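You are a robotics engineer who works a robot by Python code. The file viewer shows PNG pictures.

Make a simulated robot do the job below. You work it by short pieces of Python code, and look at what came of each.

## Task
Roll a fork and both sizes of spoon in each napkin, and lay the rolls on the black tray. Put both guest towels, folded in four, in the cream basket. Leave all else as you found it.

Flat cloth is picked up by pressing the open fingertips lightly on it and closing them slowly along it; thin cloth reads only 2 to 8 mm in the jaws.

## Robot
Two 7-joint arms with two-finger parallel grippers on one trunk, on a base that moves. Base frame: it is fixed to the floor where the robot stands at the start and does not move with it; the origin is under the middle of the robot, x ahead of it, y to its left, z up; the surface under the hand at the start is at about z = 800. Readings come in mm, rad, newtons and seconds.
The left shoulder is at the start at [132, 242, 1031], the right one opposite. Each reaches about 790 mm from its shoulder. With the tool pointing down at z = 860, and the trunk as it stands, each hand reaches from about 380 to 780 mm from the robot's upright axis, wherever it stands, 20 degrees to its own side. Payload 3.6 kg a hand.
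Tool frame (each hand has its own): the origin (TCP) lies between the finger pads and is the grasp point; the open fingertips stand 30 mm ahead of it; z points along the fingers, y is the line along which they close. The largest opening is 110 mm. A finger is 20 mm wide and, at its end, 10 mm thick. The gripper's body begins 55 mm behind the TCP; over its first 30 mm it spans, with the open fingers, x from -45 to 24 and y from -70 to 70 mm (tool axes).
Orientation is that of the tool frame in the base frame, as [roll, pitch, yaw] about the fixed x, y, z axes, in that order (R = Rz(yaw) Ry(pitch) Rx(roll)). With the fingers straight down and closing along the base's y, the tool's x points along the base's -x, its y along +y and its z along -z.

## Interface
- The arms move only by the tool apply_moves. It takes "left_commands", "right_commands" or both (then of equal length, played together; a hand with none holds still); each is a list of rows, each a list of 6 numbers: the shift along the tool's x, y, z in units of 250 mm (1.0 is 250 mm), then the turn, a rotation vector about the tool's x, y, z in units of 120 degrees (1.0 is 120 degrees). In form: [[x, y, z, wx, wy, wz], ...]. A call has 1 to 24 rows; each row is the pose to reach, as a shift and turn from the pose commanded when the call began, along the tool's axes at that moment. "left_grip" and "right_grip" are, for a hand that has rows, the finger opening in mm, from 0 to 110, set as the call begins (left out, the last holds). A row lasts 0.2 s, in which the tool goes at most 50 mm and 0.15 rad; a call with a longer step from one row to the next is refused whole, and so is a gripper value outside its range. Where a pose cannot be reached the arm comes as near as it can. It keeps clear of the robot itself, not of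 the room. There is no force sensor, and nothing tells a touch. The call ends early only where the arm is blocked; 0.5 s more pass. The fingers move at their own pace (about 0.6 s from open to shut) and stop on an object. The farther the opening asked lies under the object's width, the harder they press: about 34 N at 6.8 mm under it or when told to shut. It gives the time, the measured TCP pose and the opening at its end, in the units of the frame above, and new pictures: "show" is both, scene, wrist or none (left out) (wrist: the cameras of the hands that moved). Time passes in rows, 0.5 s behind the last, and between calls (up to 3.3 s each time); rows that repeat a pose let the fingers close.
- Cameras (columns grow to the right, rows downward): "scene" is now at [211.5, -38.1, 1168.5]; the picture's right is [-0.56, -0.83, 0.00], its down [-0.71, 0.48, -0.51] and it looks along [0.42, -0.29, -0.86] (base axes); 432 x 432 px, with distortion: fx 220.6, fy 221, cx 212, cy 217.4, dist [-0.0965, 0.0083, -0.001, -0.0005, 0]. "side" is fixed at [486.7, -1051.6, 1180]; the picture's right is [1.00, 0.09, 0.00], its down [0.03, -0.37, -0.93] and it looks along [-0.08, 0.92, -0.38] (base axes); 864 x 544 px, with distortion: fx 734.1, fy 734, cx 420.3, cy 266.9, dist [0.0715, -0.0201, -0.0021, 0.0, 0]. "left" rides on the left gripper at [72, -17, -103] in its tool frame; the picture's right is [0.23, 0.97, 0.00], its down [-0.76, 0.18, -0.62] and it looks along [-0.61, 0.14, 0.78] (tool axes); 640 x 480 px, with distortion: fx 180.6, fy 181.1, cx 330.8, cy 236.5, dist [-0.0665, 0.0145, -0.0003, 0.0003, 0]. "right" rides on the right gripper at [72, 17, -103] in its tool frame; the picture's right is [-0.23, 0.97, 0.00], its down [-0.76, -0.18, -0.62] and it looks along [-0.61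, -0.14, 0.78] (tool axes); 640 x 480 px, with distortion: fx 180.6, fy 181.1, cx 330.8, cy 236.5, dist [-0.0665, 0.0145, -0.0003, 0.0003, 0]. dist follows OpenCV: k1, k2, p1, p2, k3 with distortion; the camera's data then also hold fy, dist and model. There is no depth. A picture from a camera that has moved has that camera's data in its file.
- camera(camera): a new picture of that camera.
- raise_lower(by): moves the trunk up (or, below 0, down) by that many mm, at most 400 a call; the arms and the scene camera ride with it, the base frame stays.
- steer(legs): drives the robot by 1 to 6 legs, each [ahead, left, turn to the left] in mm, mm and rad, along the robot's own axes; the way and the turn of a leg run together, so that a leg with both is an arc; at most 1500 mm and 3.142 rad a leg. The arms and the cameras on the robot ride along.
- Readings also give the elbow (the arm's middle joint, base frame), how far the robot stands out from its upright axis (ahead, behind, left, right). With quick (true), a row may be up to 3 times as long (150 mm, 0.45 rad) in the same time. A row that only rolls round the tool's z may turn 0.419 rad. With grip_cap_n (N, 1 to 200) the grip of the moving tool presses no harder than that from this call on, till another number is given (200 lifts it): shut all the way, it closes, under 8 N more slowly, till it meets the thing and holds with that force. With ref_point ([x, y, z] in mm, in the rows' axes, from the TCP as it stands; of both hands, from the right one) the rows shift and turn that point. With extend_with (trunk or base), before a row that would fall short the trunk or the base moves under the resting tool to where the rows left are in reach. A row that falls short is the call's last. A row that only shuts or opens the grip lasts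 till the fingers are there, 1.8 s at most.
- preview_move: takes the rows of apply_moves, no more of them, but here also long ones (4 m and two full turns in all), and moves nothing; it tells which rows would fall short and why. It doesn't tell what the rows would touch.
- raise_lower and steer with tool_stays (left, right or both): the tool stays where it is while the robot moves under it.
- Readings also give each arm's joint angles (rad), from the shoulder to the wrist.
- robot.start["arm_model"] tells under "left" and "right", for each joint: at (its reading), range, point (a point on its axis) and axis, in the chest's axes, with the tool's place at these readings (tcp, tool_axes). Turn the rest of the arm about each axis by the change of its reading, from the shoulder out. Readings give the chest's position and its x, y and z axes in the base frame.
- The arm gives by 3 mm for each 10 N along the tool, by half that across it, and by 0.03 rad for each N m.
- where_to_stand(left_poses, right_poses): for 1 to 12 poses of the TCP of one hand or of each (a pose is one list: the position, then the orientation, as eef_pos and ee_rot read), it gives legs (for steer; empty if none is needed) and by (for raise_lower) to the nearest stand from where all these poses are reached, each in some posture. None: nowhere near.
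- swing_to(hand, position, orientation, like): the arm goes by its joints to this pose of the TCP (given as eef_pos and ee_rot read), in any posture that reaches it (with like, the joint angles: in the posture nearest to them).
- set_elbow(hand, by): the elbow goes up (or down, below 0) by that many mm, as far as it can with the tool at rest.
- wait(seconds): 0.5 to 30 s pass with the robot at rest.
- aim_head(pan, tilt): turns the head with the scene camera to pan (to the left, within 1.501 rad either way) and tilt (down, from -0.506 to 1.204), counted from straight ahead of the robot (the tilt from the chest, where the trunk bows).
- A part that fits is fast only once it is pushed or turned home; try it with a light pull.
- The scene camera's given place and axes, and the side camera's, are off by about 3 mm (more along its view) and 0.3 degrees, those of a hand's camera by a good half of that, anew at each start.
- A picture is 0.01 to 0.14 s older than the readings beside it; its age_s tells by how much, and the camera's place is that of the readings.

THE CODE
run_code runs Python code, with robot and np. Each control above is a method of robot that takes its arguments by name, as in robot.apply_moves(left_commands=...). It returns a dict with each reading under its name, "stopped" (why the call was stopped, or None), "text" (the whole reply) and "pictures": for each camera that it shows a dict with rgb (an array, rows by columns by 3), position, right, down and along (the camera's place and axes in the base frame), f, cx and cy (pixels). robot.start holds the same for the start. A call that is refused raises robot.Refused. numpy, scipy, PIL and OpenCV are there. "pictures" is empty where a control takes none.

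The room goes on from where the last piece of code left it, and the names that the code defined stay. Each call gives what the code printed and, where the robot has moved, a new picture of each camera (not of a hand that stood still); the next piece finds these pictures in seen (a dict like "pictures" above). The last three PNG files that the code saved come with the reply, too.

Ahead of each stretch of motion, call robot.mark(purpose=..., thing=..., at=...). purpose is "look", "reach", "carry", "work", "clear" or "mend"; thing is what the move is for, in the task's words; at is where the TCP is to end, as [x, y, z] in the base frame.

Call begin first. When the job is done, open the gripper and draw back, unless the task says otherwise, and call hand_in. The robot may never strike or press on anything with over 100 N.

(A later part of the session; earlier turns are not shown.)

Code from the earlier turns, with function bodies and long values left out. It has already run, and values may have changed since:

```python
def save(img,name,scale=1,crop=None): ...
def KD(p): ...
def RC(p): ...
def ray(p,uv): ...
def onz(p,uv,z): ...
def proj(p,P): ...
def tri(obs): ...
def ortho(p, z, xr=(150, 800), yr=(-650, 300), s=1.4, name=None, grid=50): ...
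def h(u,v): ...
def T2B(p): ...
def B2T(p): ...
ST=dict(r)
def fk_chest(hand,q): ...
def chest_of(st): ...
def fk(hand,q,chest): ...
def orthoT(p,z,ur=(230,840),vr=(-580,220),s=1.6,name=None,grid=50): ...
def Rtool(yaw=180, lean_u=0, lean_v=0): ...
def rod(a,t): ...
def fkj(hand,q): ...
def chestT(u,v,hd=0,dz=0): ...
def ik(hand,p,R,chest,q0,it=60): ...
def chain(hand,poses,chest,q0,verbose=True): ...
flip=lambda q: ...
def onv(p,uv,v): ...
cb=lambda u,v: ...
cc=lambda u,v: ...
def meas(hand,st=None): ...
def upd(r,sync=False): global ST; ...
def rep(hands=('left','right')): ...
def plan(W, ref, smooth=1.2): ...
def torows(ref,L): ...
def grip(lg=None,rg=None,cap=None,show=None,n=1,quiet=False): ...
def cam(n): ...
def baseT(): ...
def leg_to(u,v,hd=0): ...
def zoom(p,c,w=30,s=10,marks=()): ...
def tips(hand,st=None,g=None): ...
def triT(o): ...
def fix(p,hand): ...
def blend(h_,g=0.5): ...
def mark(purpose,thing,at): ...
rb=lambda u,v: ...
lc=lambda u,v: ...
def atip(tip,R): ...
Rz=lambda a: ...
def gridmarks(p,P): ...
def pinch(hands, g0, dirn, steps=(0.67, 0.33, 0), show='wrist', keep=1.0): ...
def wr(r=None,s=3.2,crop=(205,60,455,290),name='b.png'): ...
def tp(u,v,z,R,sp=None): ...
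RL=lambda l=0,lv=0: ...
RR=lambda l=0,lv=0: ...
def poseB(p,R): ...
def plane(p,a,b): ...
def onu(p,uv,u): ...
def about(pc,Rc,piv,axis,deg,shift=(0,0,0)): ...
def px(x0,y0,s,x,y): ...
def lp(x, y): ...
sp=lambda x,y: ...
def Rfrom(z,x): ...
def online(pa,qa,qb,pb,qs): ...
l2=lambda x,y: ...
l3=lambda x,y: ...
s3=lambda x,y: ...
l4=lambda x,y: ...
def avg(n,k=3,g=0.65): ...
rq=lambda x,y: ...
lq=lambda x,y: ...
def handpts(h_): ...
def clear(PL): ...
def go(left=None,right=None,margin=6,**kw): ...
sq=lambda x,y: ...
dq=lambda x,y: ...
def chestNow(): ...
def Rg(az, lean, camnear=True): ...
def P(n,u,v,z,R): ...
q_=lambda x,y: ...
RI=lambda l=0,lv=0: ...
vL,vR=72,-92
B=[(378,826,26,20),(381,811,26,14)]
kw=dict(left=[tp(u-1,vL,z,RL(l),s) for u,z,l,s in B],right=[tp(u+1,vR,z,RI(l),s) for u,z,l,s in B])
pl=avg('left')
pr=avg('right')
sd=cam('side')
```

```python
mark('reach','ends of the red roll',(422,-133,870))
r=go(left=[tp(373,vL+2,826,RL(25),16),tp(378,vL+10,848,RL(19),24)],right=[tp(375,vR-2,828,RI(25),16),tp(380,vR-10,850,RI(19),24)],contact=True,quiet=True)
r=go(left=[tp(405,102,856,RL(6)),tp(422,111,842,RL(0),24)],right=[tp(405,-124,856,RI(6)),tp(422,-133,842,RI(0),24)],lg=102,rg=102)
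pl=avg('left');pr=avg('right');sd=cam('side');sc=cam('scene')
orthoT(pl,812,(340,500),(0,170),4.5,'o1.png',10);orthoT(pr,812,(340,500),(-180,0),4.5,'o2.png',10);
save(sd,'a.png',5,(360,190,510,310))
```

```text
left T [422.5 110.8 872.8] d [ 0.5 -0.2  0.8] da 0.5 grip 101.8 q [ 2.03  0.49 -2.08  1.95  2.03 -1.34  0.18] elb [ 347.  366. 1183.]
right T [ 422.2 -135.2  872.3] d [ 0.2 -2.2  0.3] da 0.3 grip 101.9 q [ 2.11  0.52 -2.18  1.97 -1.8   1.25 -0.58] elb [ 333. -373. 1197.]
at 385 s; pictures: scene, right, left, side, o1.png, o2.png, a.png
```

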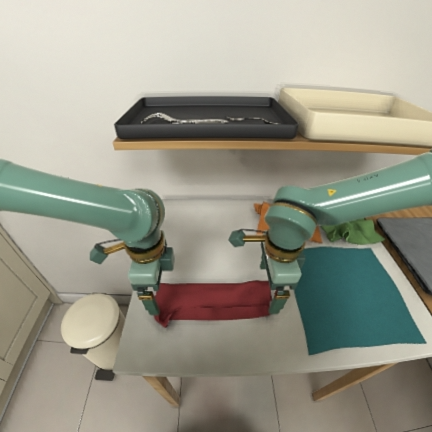

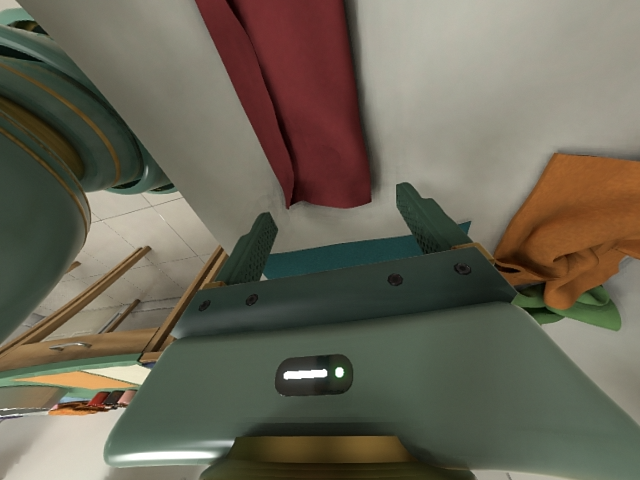

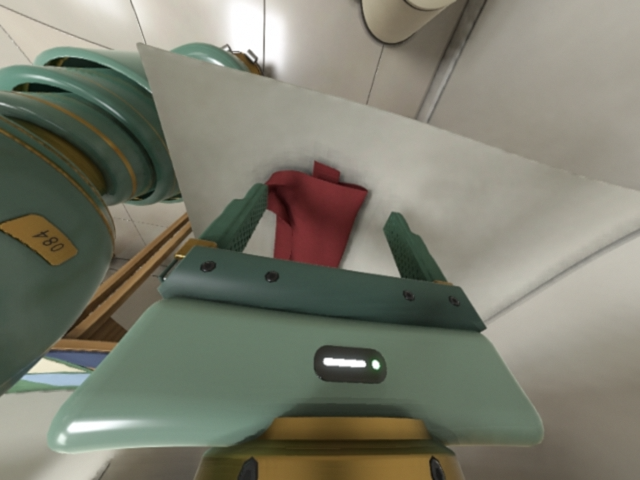

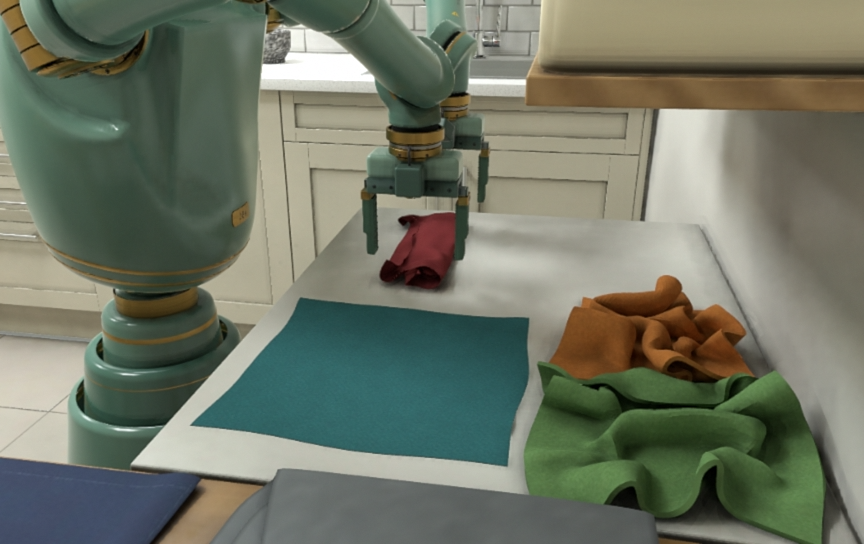

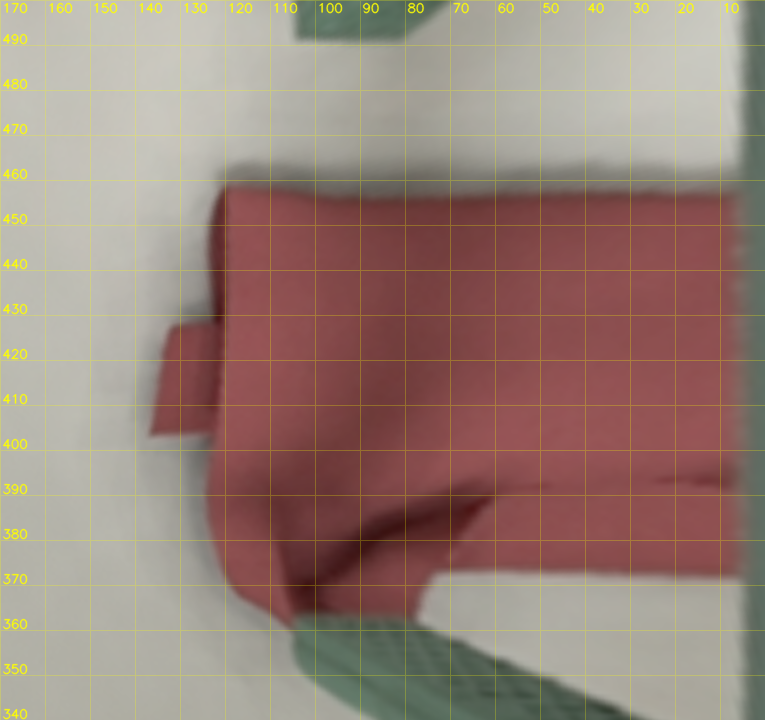

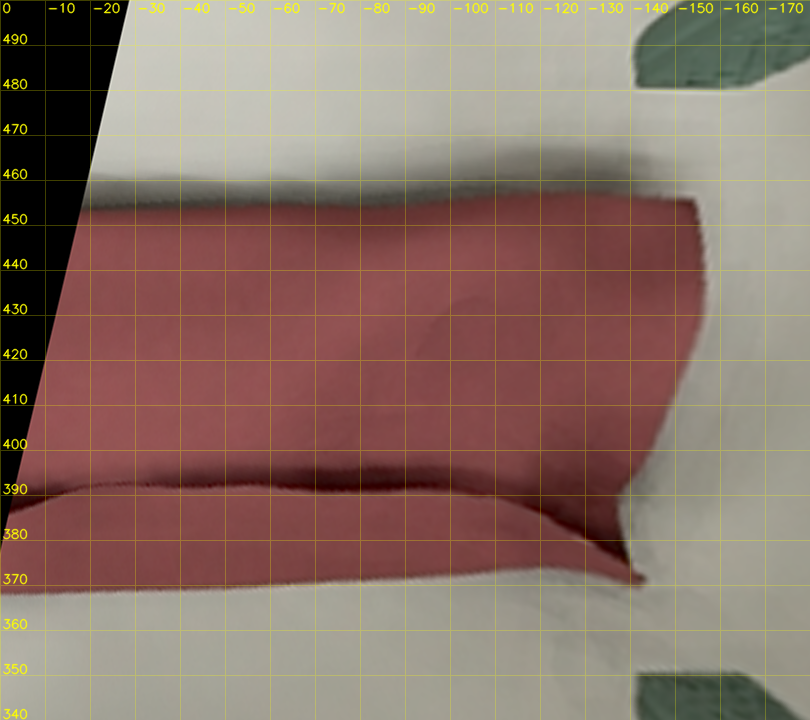

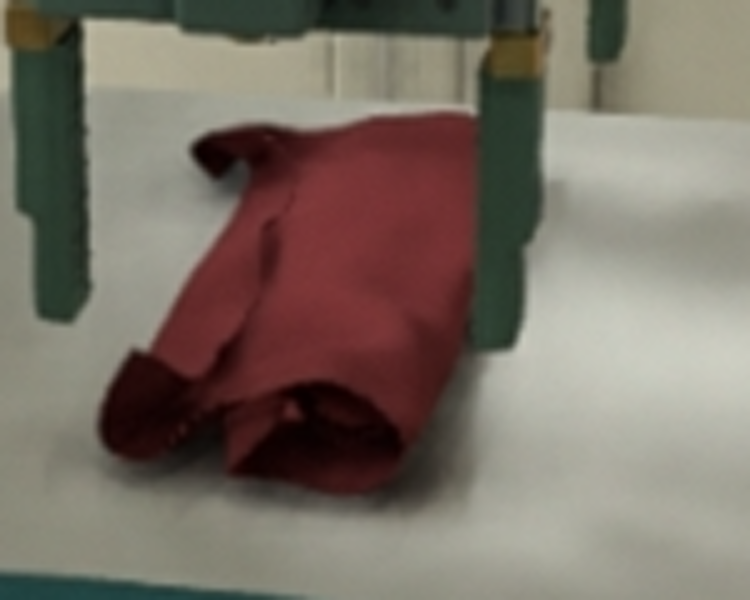

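```python
eL,eR=111,-133
r=go(left=[tp(409,eL,825,RL(0),20),tp(409,eL,800.8,RL(0),14)],right=[tp(414,eR,825,RI(0),20),tp(414,eR,800.8,RI(0),14)])
r=go(left=[tp(416,eL,800.8,RL(0),6)],right=[tp(419,eR,800.8,RI(0),6)],lg=64,rg=64,cap=15,contact=True,smooth=0.1,quiet=True)
r=go(left=[tp(424,eL,800.8,RL(0),6)],right=[tp(425,eR,800.8,RI(0),6)],lg=30,rg=30,contact=True,smooth=0.1)
pl=avg('left');pr=avg('right');sd=cam('side')
wr({'pictures':{'left':pl,'right':pr}},3.2,(205,60,455,290))
save(sd,'a.png',5,(360,190,510,310))
```

```text
left T [410.2 110.  832.5] d [ 1.2 -1.   1.7] da 0.4 grip 101.8 q [ 1.95  0.47 -2.11  1.95  1.9  -1.28  0.24] elb [ 352.  360. 1157.]
right T [ 413.8 -132.1  829.4] d [-0.2  0.9 -1.4] da 0.4 grip 102.0 q [ 2.02  0.48 -2.21  1.96 -1.89  1.19 -0.48] elb [ 347. -363. 1175.]
left T [425.  111.6 832.8] d [1.  0.6 2. ] da 0.4 grip 66.0 q [ 1.94  0.46 -2.1   1.9   1.93 -1.29  0.19] elb [ 352.  357. 1157.]
right T [ 426.3 -133.   829.3] d [ 1.3 -0.  -1.5] da 0.2 grip 61.2 q [ 2.01  0.48 -2.2   1.92 -1.87  1.19 -0.54] elb [ 347. -365. 1172.]
at 390 s; pictures: scene, right, left, side, b.png, a.png
```

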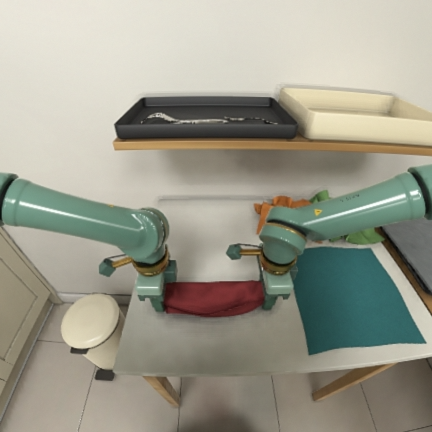

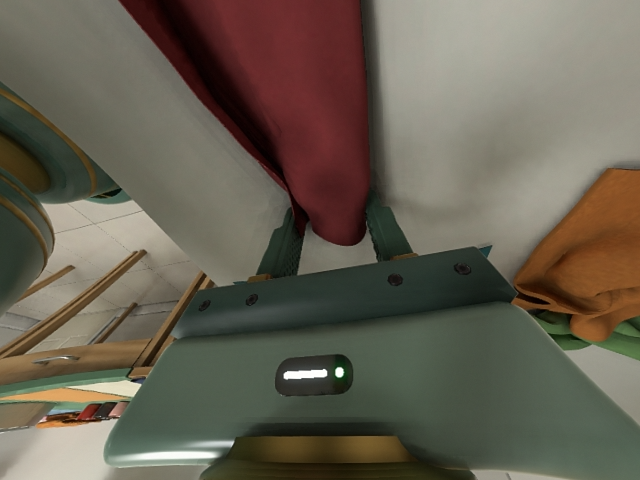

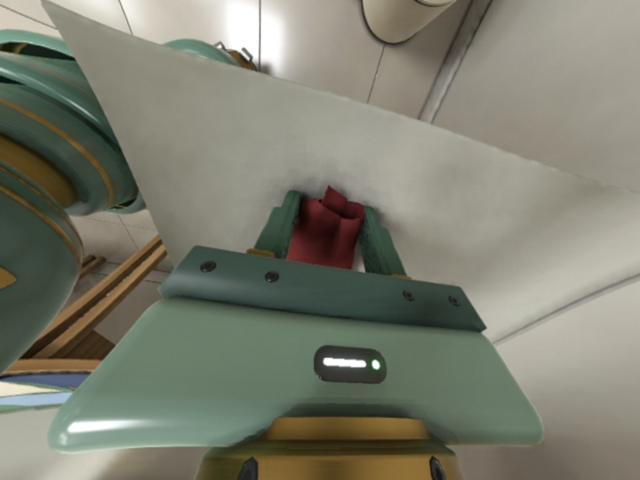

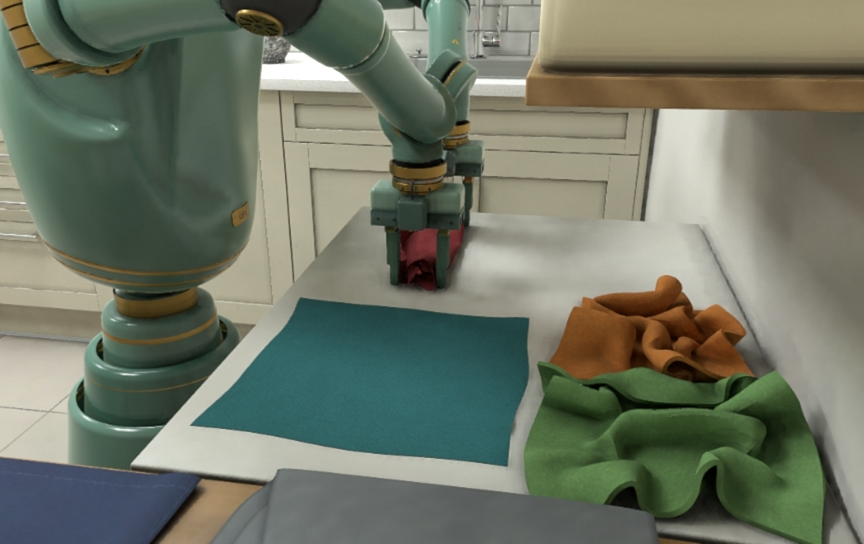

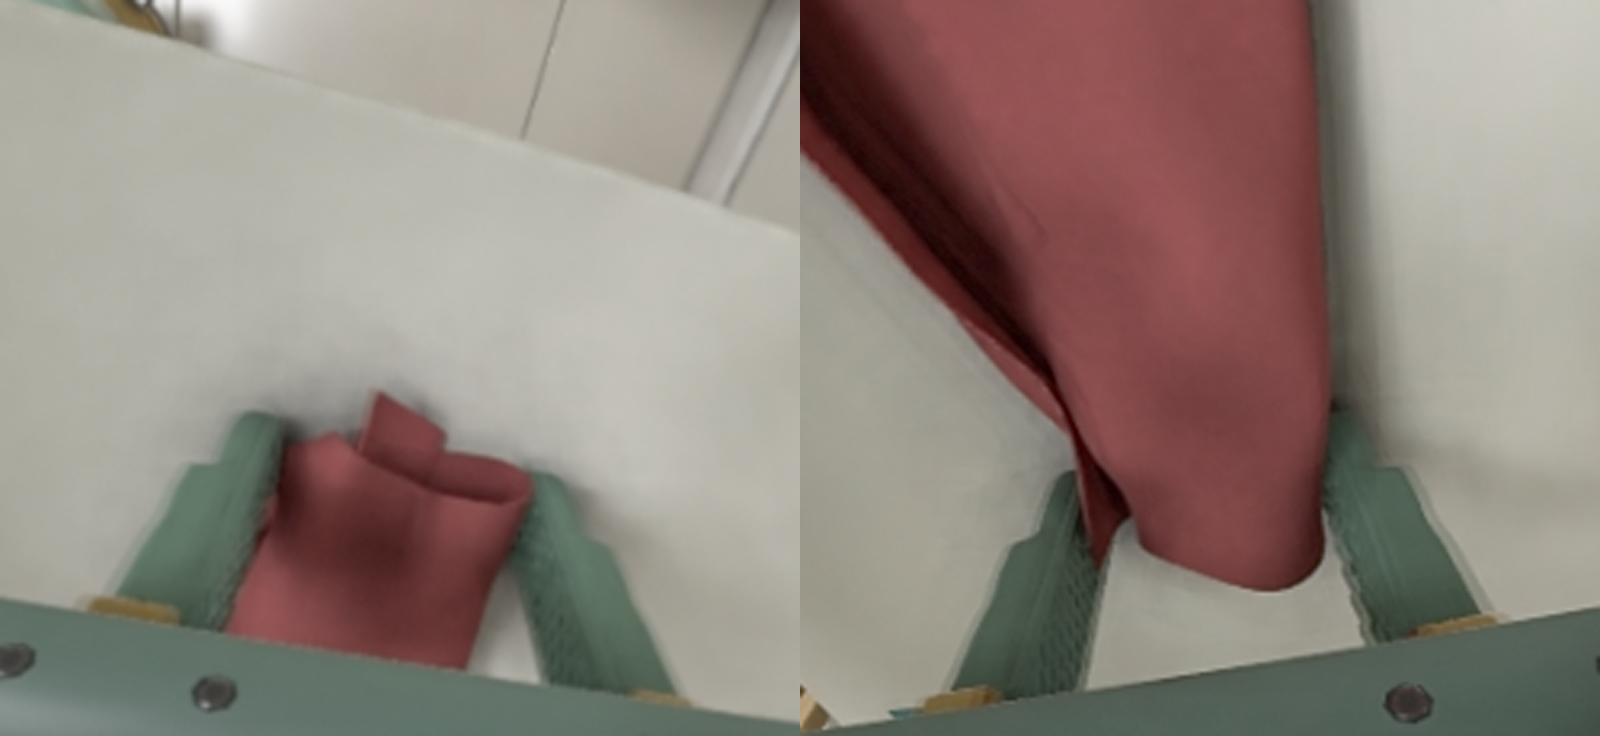

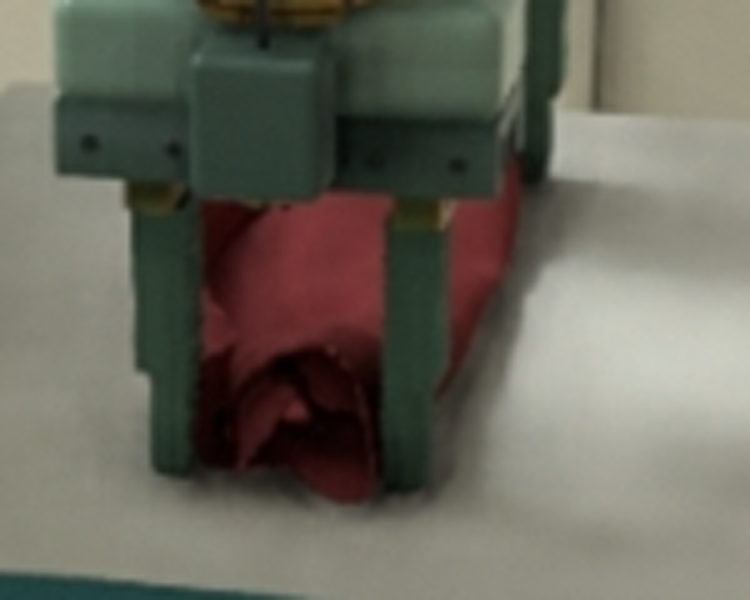

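```python
r=go(left=[tp(424,eL,799.8,RL(0),6)],right=[tp(425,eR,801.6,RI(0),6)],lg=0,rg=0,contact=True,smooth=0.1,hold=5)
pl=avg('left');pr=avg('right');sd=cam('side')
wr({'pictures':{'left':pl,'right':pr}},3.2,(205,60,455,290))
save(sd,'a.png',5,(360,190,510,310))
```

```text
left T [424.4 110.6 832.5] d [ 0.4 -0.4  2.7] da 0.2 grip 5.7 q [ 1.94  0.46 -2.1   1.9   1.92 -1.29  0.19] elb [ 351.  358. 1156.]
right T [ 424.6 -132.5  830.8] d [-0.4  0.5 -0.8] da 0.3 grip 4.6 q [ 2.03  0.47 -2.22  1.92 -1.85  1.17 -0.52] elb [ 344. -363. 1175.]
at 393 s; pictures: scene, right, left, side, b.png, a.png
```

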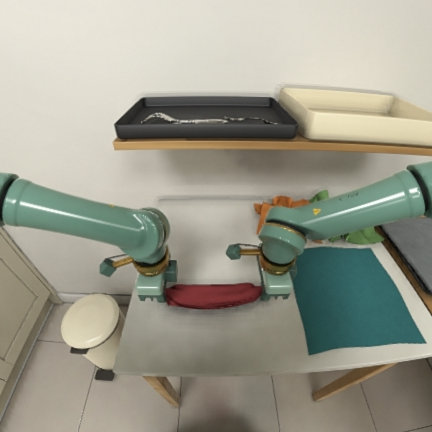

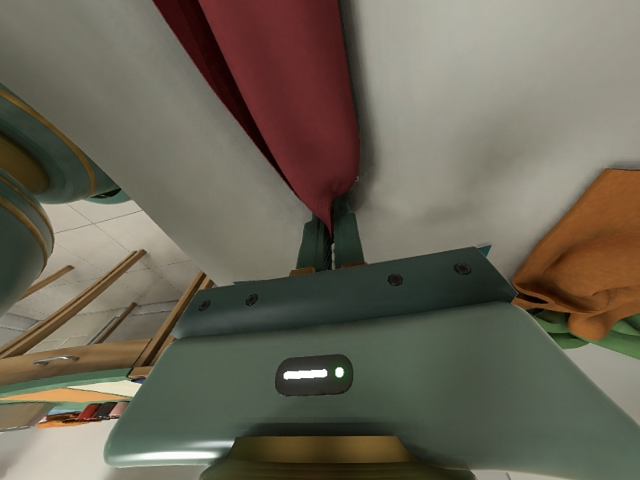

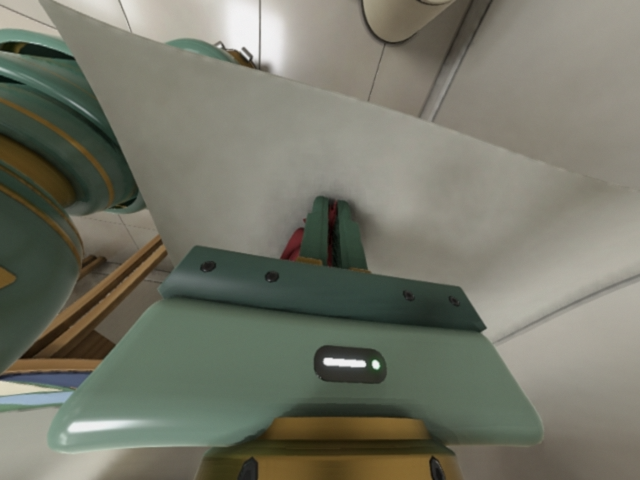

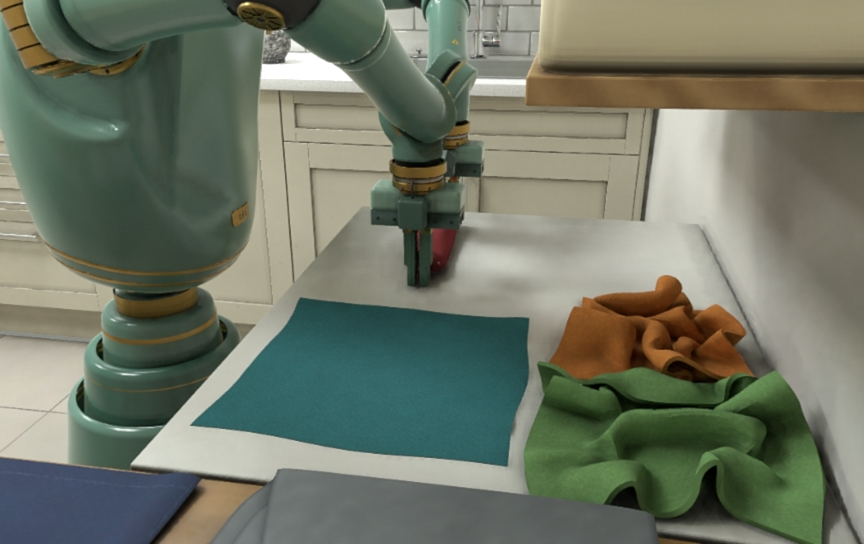

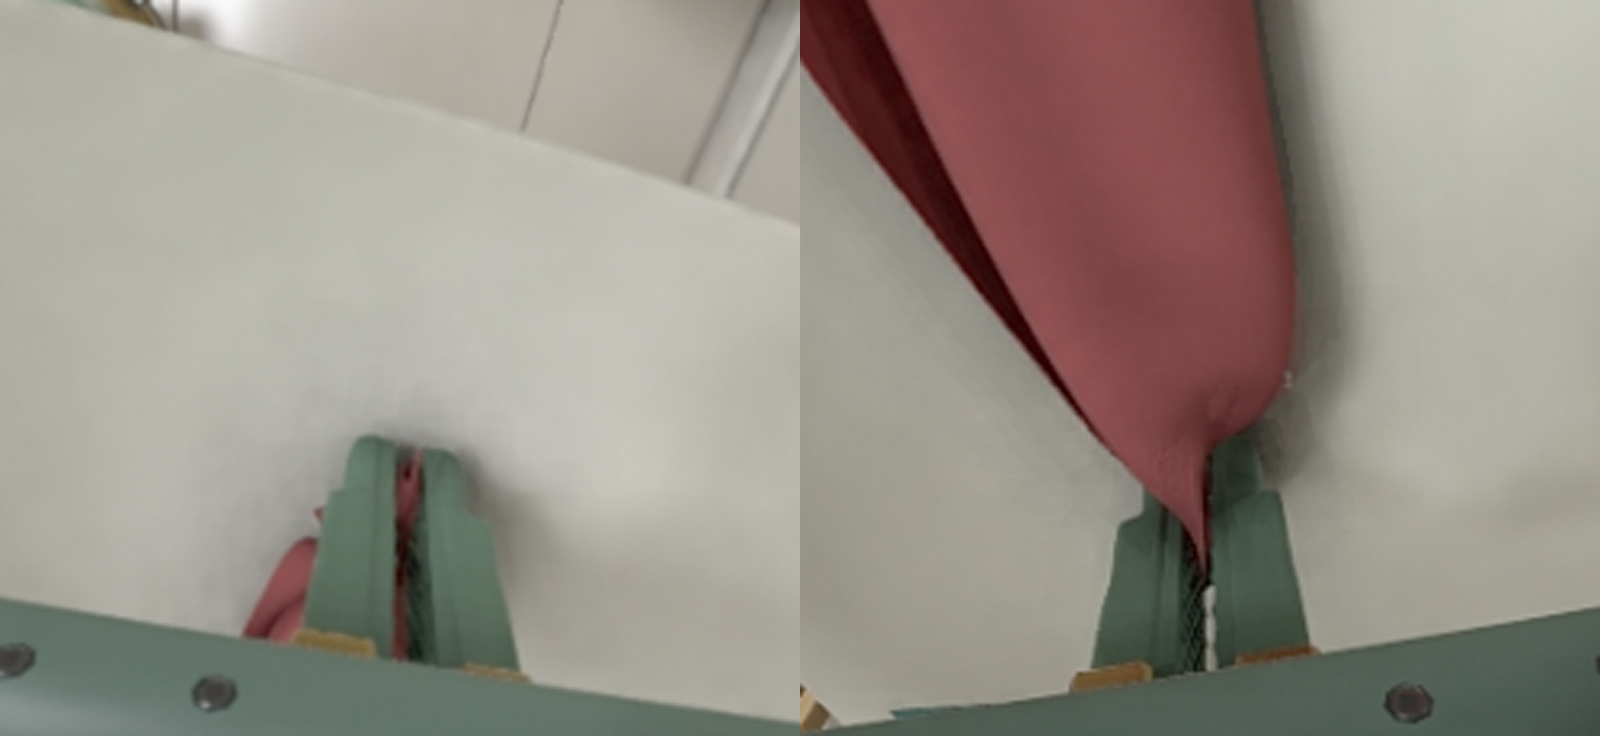

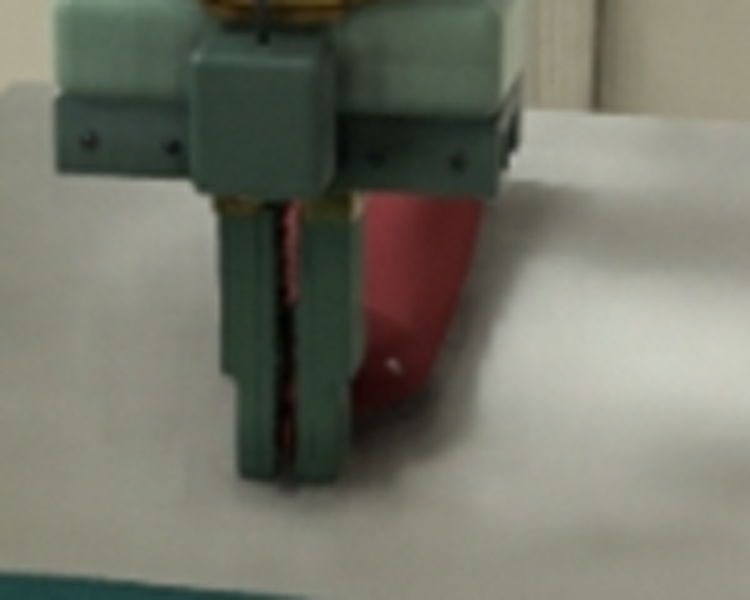

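```python
mark('carry','red roll to the black tray',(740,-120,1168))
W=[(425,815,0,14,0),(427,860,3,26,2),(436,960,12,40,12)]
r=go(left=[tp(u,eL+dv,z,RL(l),s) for u,z,l,s,dv in W],right=[tp(u,eR+dv,z,RI(l),s) for u,z,l,s,dv in W],contact=True)
pl=avg('left');pr=avg('right');sd=cam('side');sc=cam('scene')
wr({'pictures':{'left':pl,'right':pr}},2.4,(165,0,495,290))
save(sc,'a.png',5,(120,190,320,310))
```

```text
left T [429.  122.6 991.3] d [-0.8 -0.4  2. ] da 0.3 grip 5.5 q [ 2.33  0.57 -2.01  2.09  2.12 -1.44  0.28] elb [ 307.  388. 1258.]
right T [ 430.2 -121.   989.5] d [0.4 0.  0.2] da 0.3 grip 4.5 q [ 2.38  0.53 -2.08  2.08 -1.79  1.36 -0.53] elb [ 300. -379. 1272.]
at 396 s; pictures: scene, right, left, side, b.png, a.png
```

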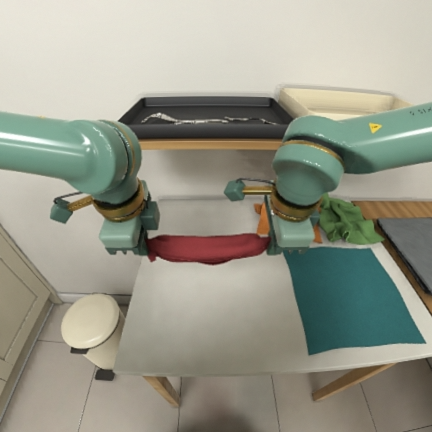

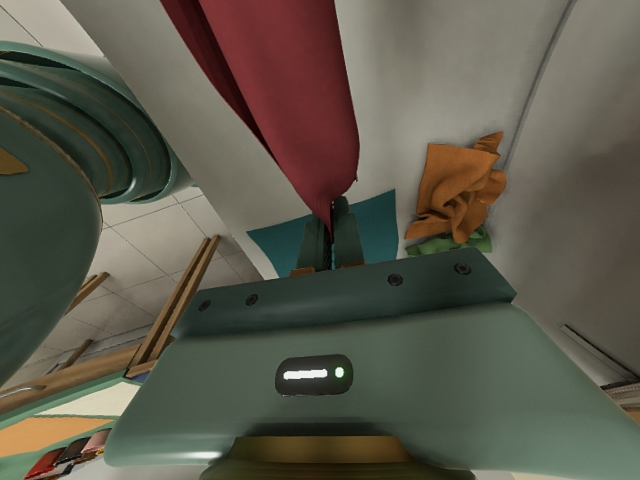

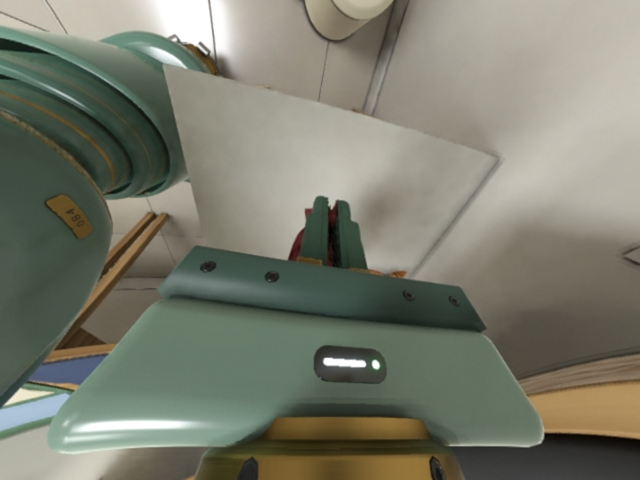

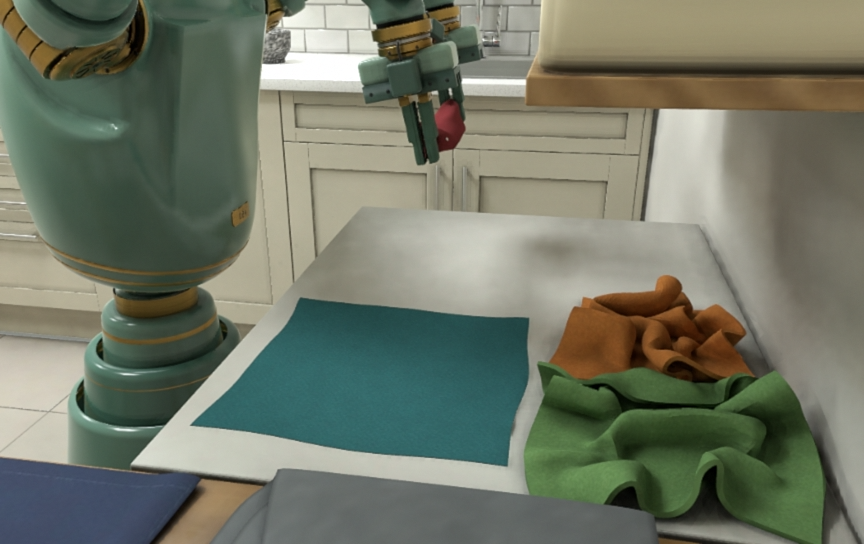

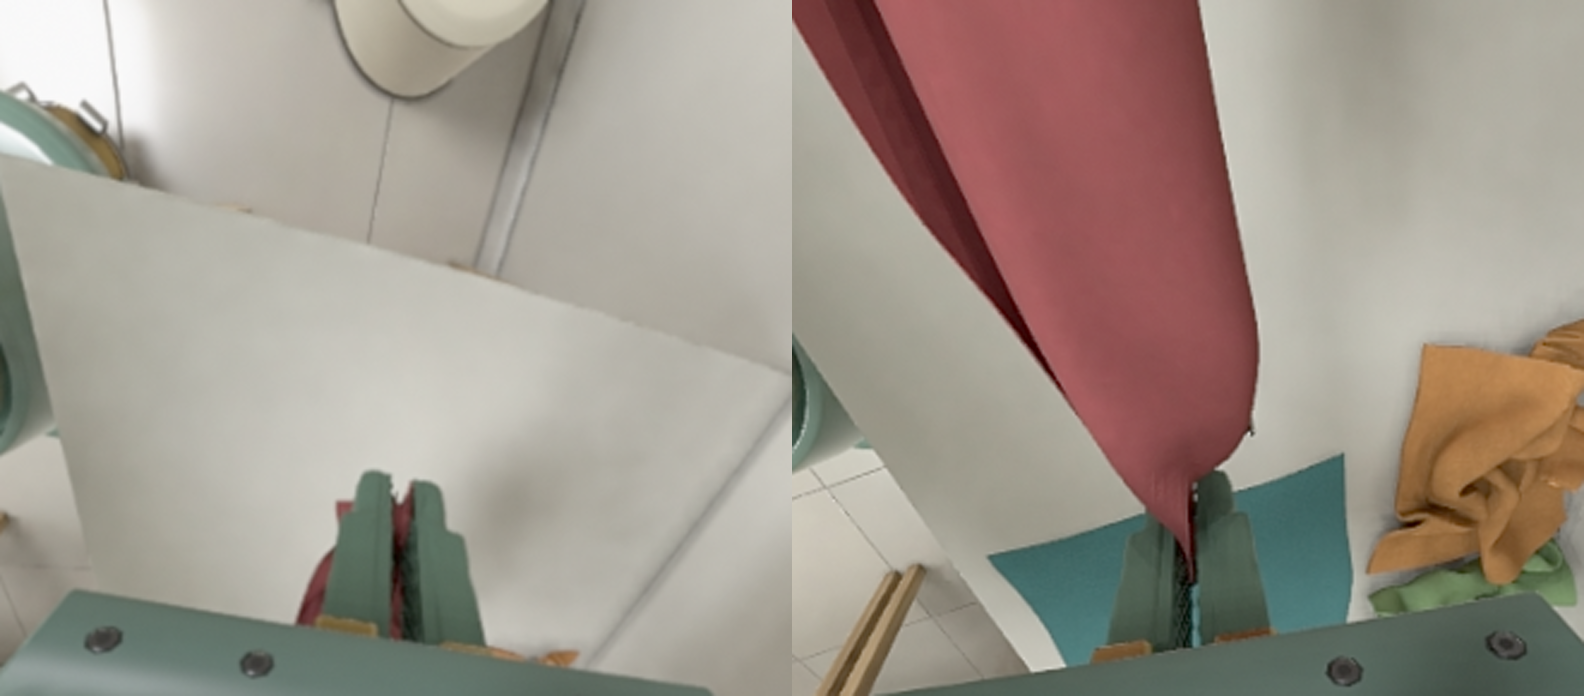

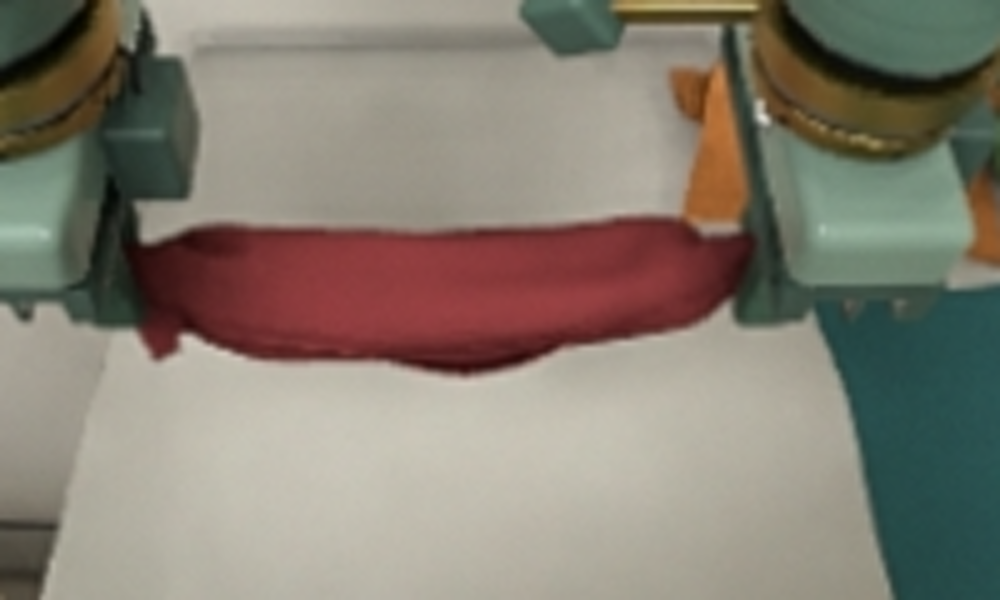

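```python
r=upd(robot.raise_lower(by=250),sync=True);print(r['stopped'],chestNow()[0].round(),ST['stands out']);rep()
if not r['stopped'] and meas('left')[0][2]>1230:
    r=upd(robot.steer(legs=[leg_to(68,0,0)]),sync=True);print(r['stopped'],baseT());rep()
sc=cam('scene');save(sc,'a.png',2)
orthoT(sc,1128,(500,850),(-260,240),2,'o1.png',20);
```

```text
None [ -19.   -0. 1379.] [504.0, 301.0, 447.0, 439.0]
left T [ 430.8  122.2 1238.6] d [0. 0. 0.] da 0.0 grip 5.5 q [ 1.97  0.55 -1.88  1.84  2.11 -1.58  0.17] elb [ 266.  380. 1468.]
right T [ 430.9 -118.6 1237.9] d [0. 0. 0.] da 0.0 grip 4.5 q [ 2.05  0.51 -1.98  1.84 -1.87  1.47 -0.73] elb [ 263. -369. 1492.]
None (np.float64(70.65109831040118), np.float64(-0.6799320069136892), np.float64(-0.180648407899808))
left T [ 530.2  121.5 1238.7] d [0. 0. 0.] da 0.0 grip 5.5 q [ 1.97  0.55 -1.88  1.84  2.11 -1.58  0.17] elb [ 369.  377. 1470.]
right T [ 530.4 -119.7 1239.3] d [0. 0. 0.] da 0.0 grip 4.5 q [ 2.05  0.51 -1.98  1.83 -1.87  1.47 -0.74] elb [ 363. -371. 1493.]
at 405 s; pictures: scene, right, left, side, a.png, o1.png
```

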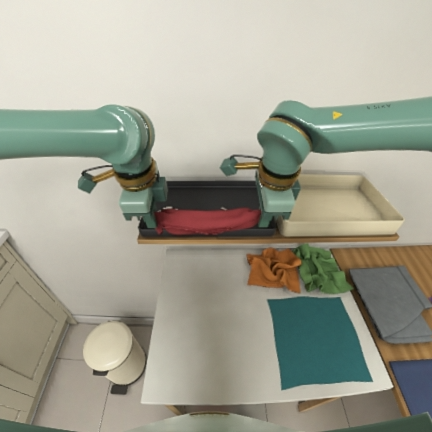

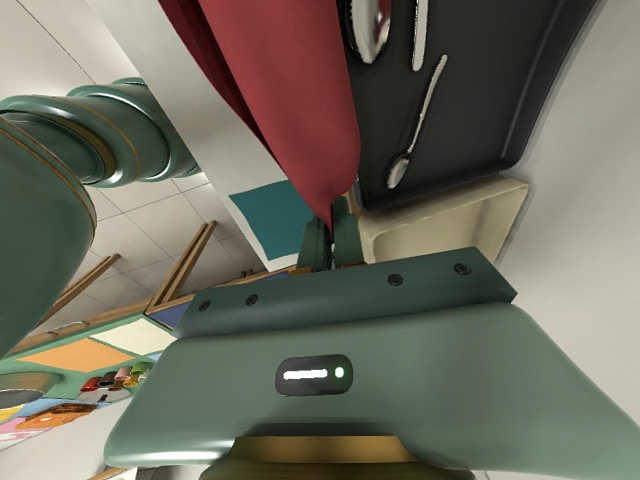

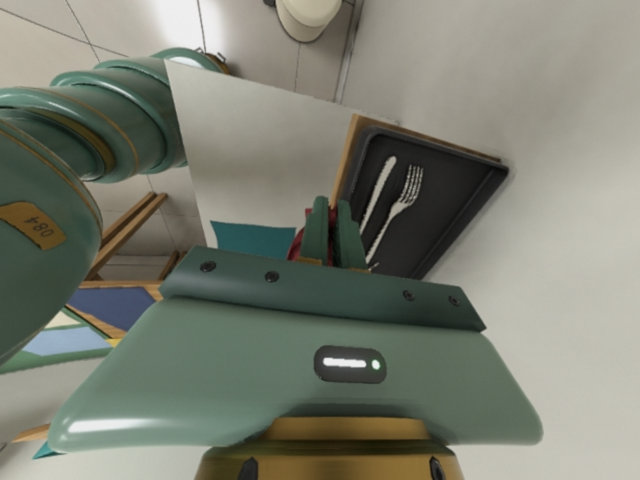

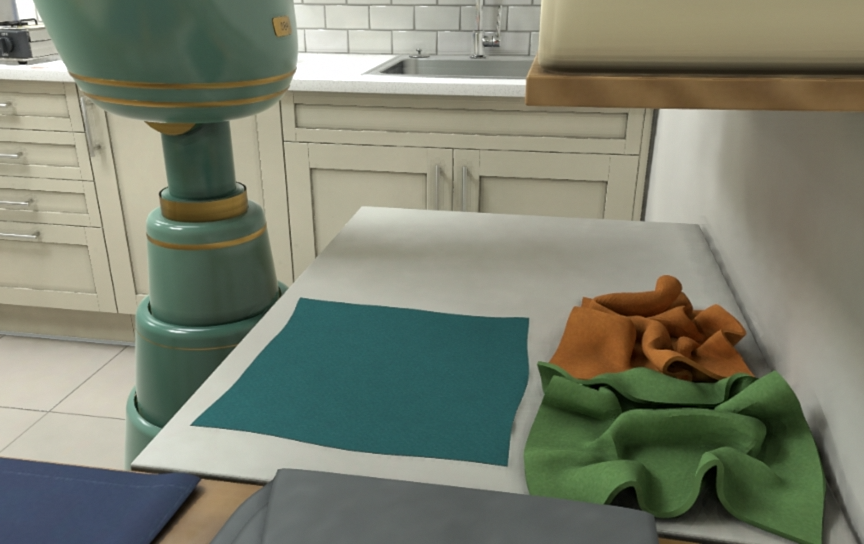

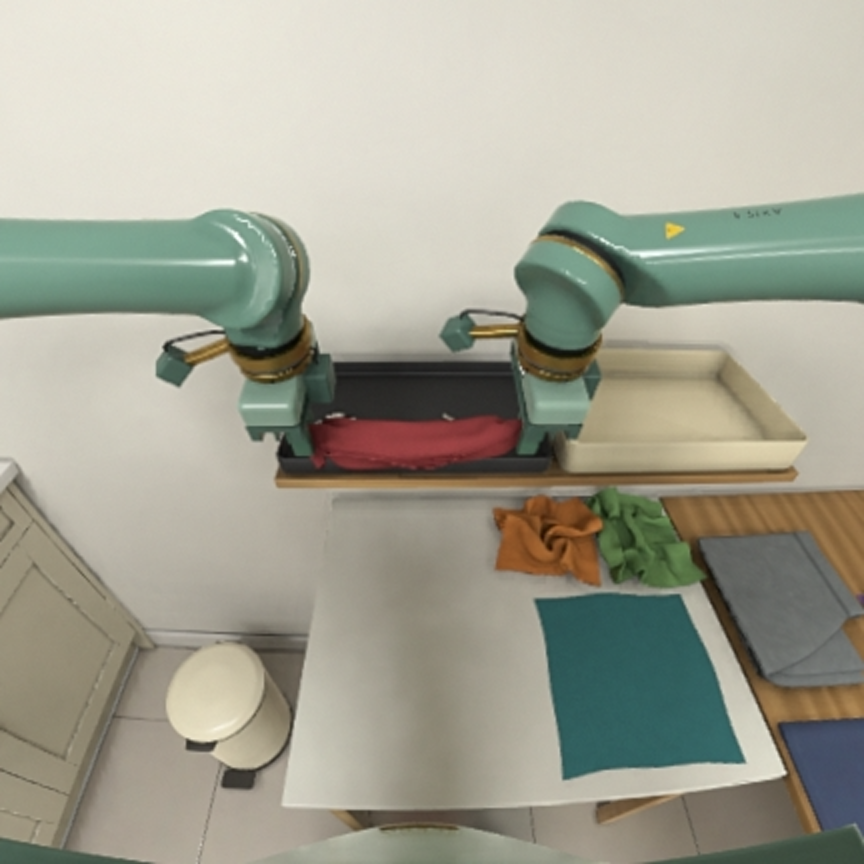

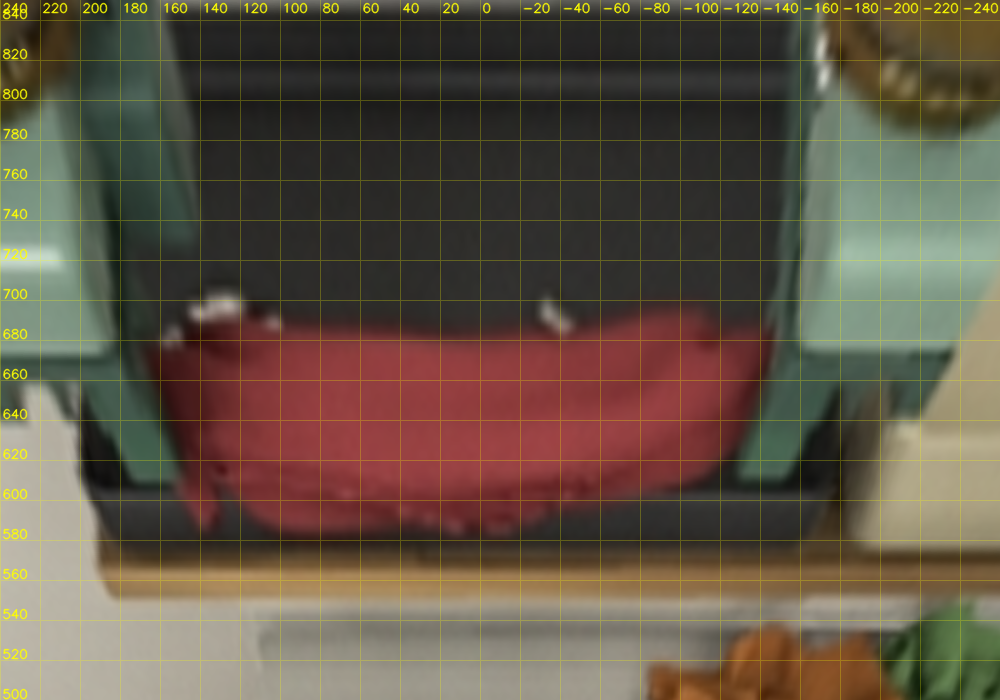

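```python
pl=avg('left',3,0.5);pr=avg('right',3,0.5);plT,prT=pl,pr
orthoT(pl,1127,(560,840),(-60,220),3,'o1.png',20);orthoT(pr,1127,(560,840),(-220,60),3,'o2.png',20)
W=[(640,1208,18),(765,1190,25),(776,1160,27),(768,1143,29),(752,1138,31)]
kw=dict(left=[tp(u,123,z,RL(l)) for u,z,l in W],right=[tp(u,-120,z,RI(l)) for u,z,l in W])
go(**kw,dry=True);
```

```text
clearance {'left': (26.2, 'body', 'wall', 5), 'right': (26.2, 'body', 'wall', 5)}
8 rows; every row is in reach
at 406 s; pictures: scene, side, o1.png, o2.png
```

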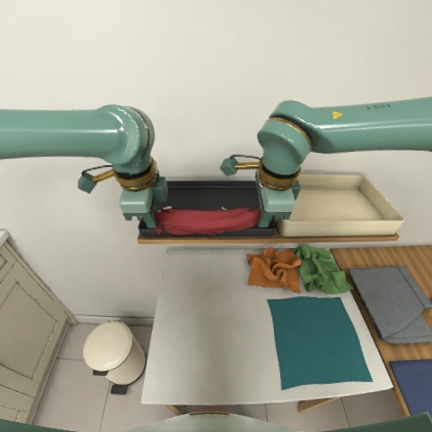

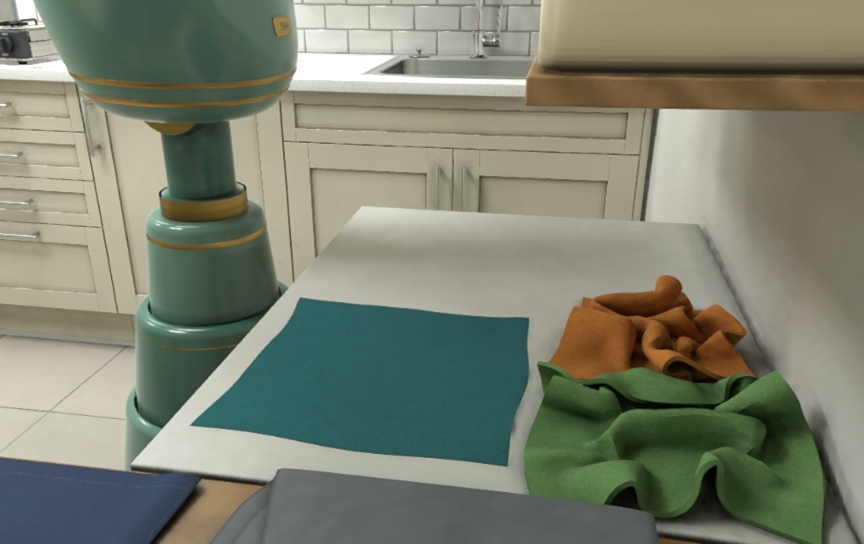

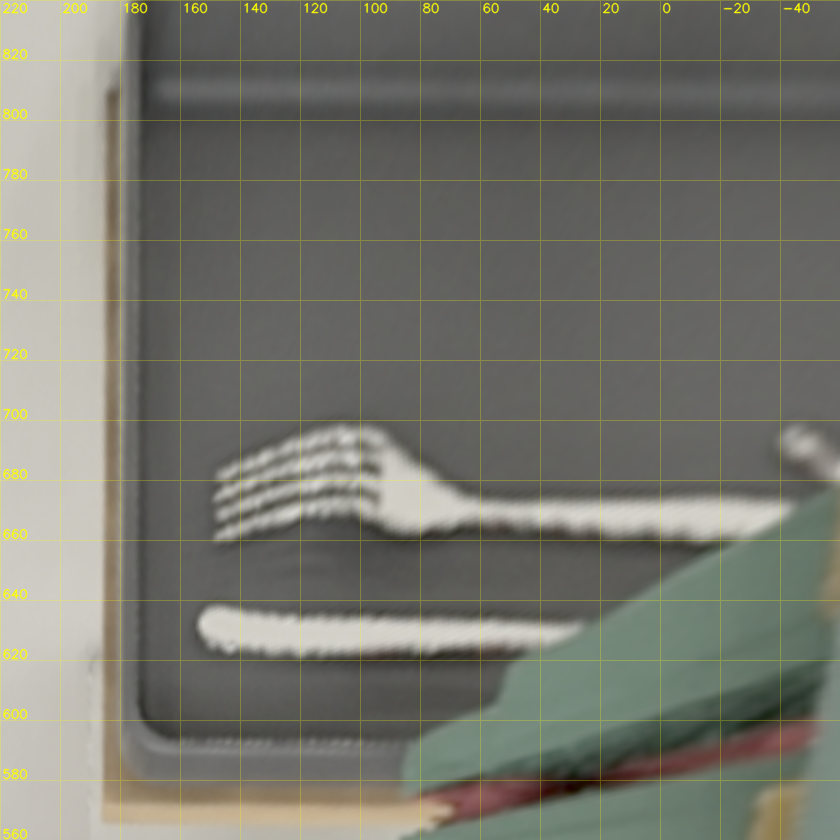

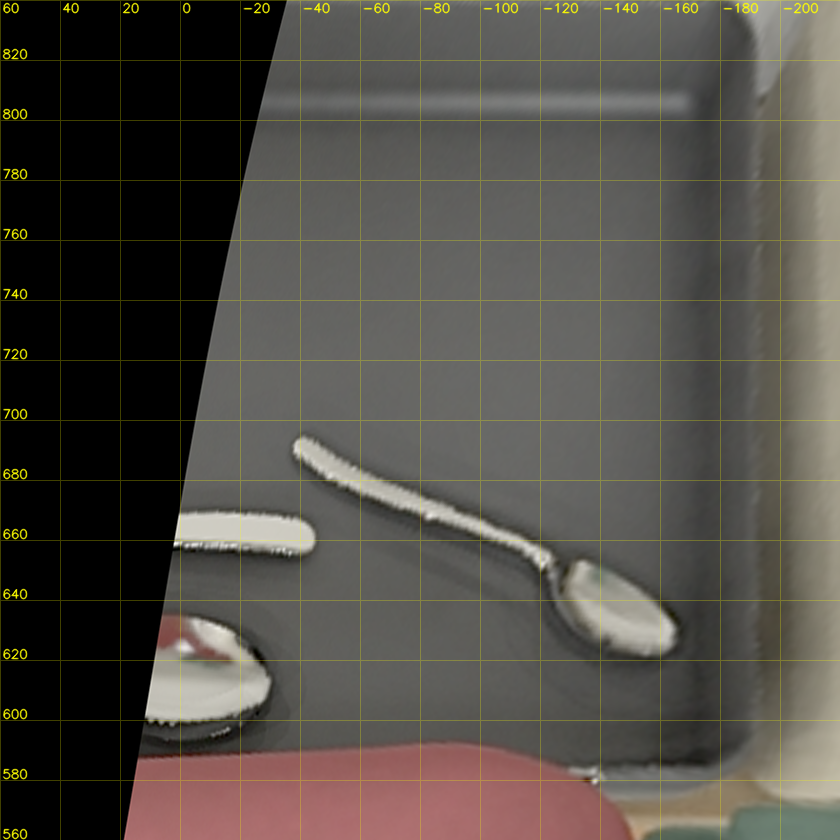

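```python
W=[(640,1208,20,40),(755,1196,27,40),(781,1168,30,24),(783,1143,32,16),(774,1136.5,34,10),(763,1135,36,10)]
kw=dict(left=[tp(u,122,z,RL(l),s) for u,z,l,s in W],right=[tp(u,-120,z,RI(l),s) for u,z,l,s in W])
go(**kw,dry=True)
r=go(**kw)
pl=avg('left');pr=avg('right');sc=cam('scene')
wr({'pictures':{'left':pl,'right':pr}},2.4,(165,0,495,290))
save(sc,'a.png',6,(130,150,300,250))
```

```text
clearance {'left': (21.1, 'body', 'wall', 8), 'right': (21.1, 'body', 'wall', 8)}
13 rows; every row is in reach
left T [ 745.5  121.  1160.1] d [ 0.1 -1.   0.8] da 0.3 grip 5.6 q [ 1.62  0.26 -1.86  1.04  1.5  -1.08 -0.28] elb [ 411.  295. 1378.]
right T [ 746.2 -119.6 1157.7] d [ 0.9  0.4 -1.6] da 0.4 grip 4.5 q [ 1.69  0.22 -2.01  1.03 -2.09  0.99 -0.81] elb [ 409. -284. 1390.]
at 409 s; pictures: scene, right, left, side, b.png, a.png
```

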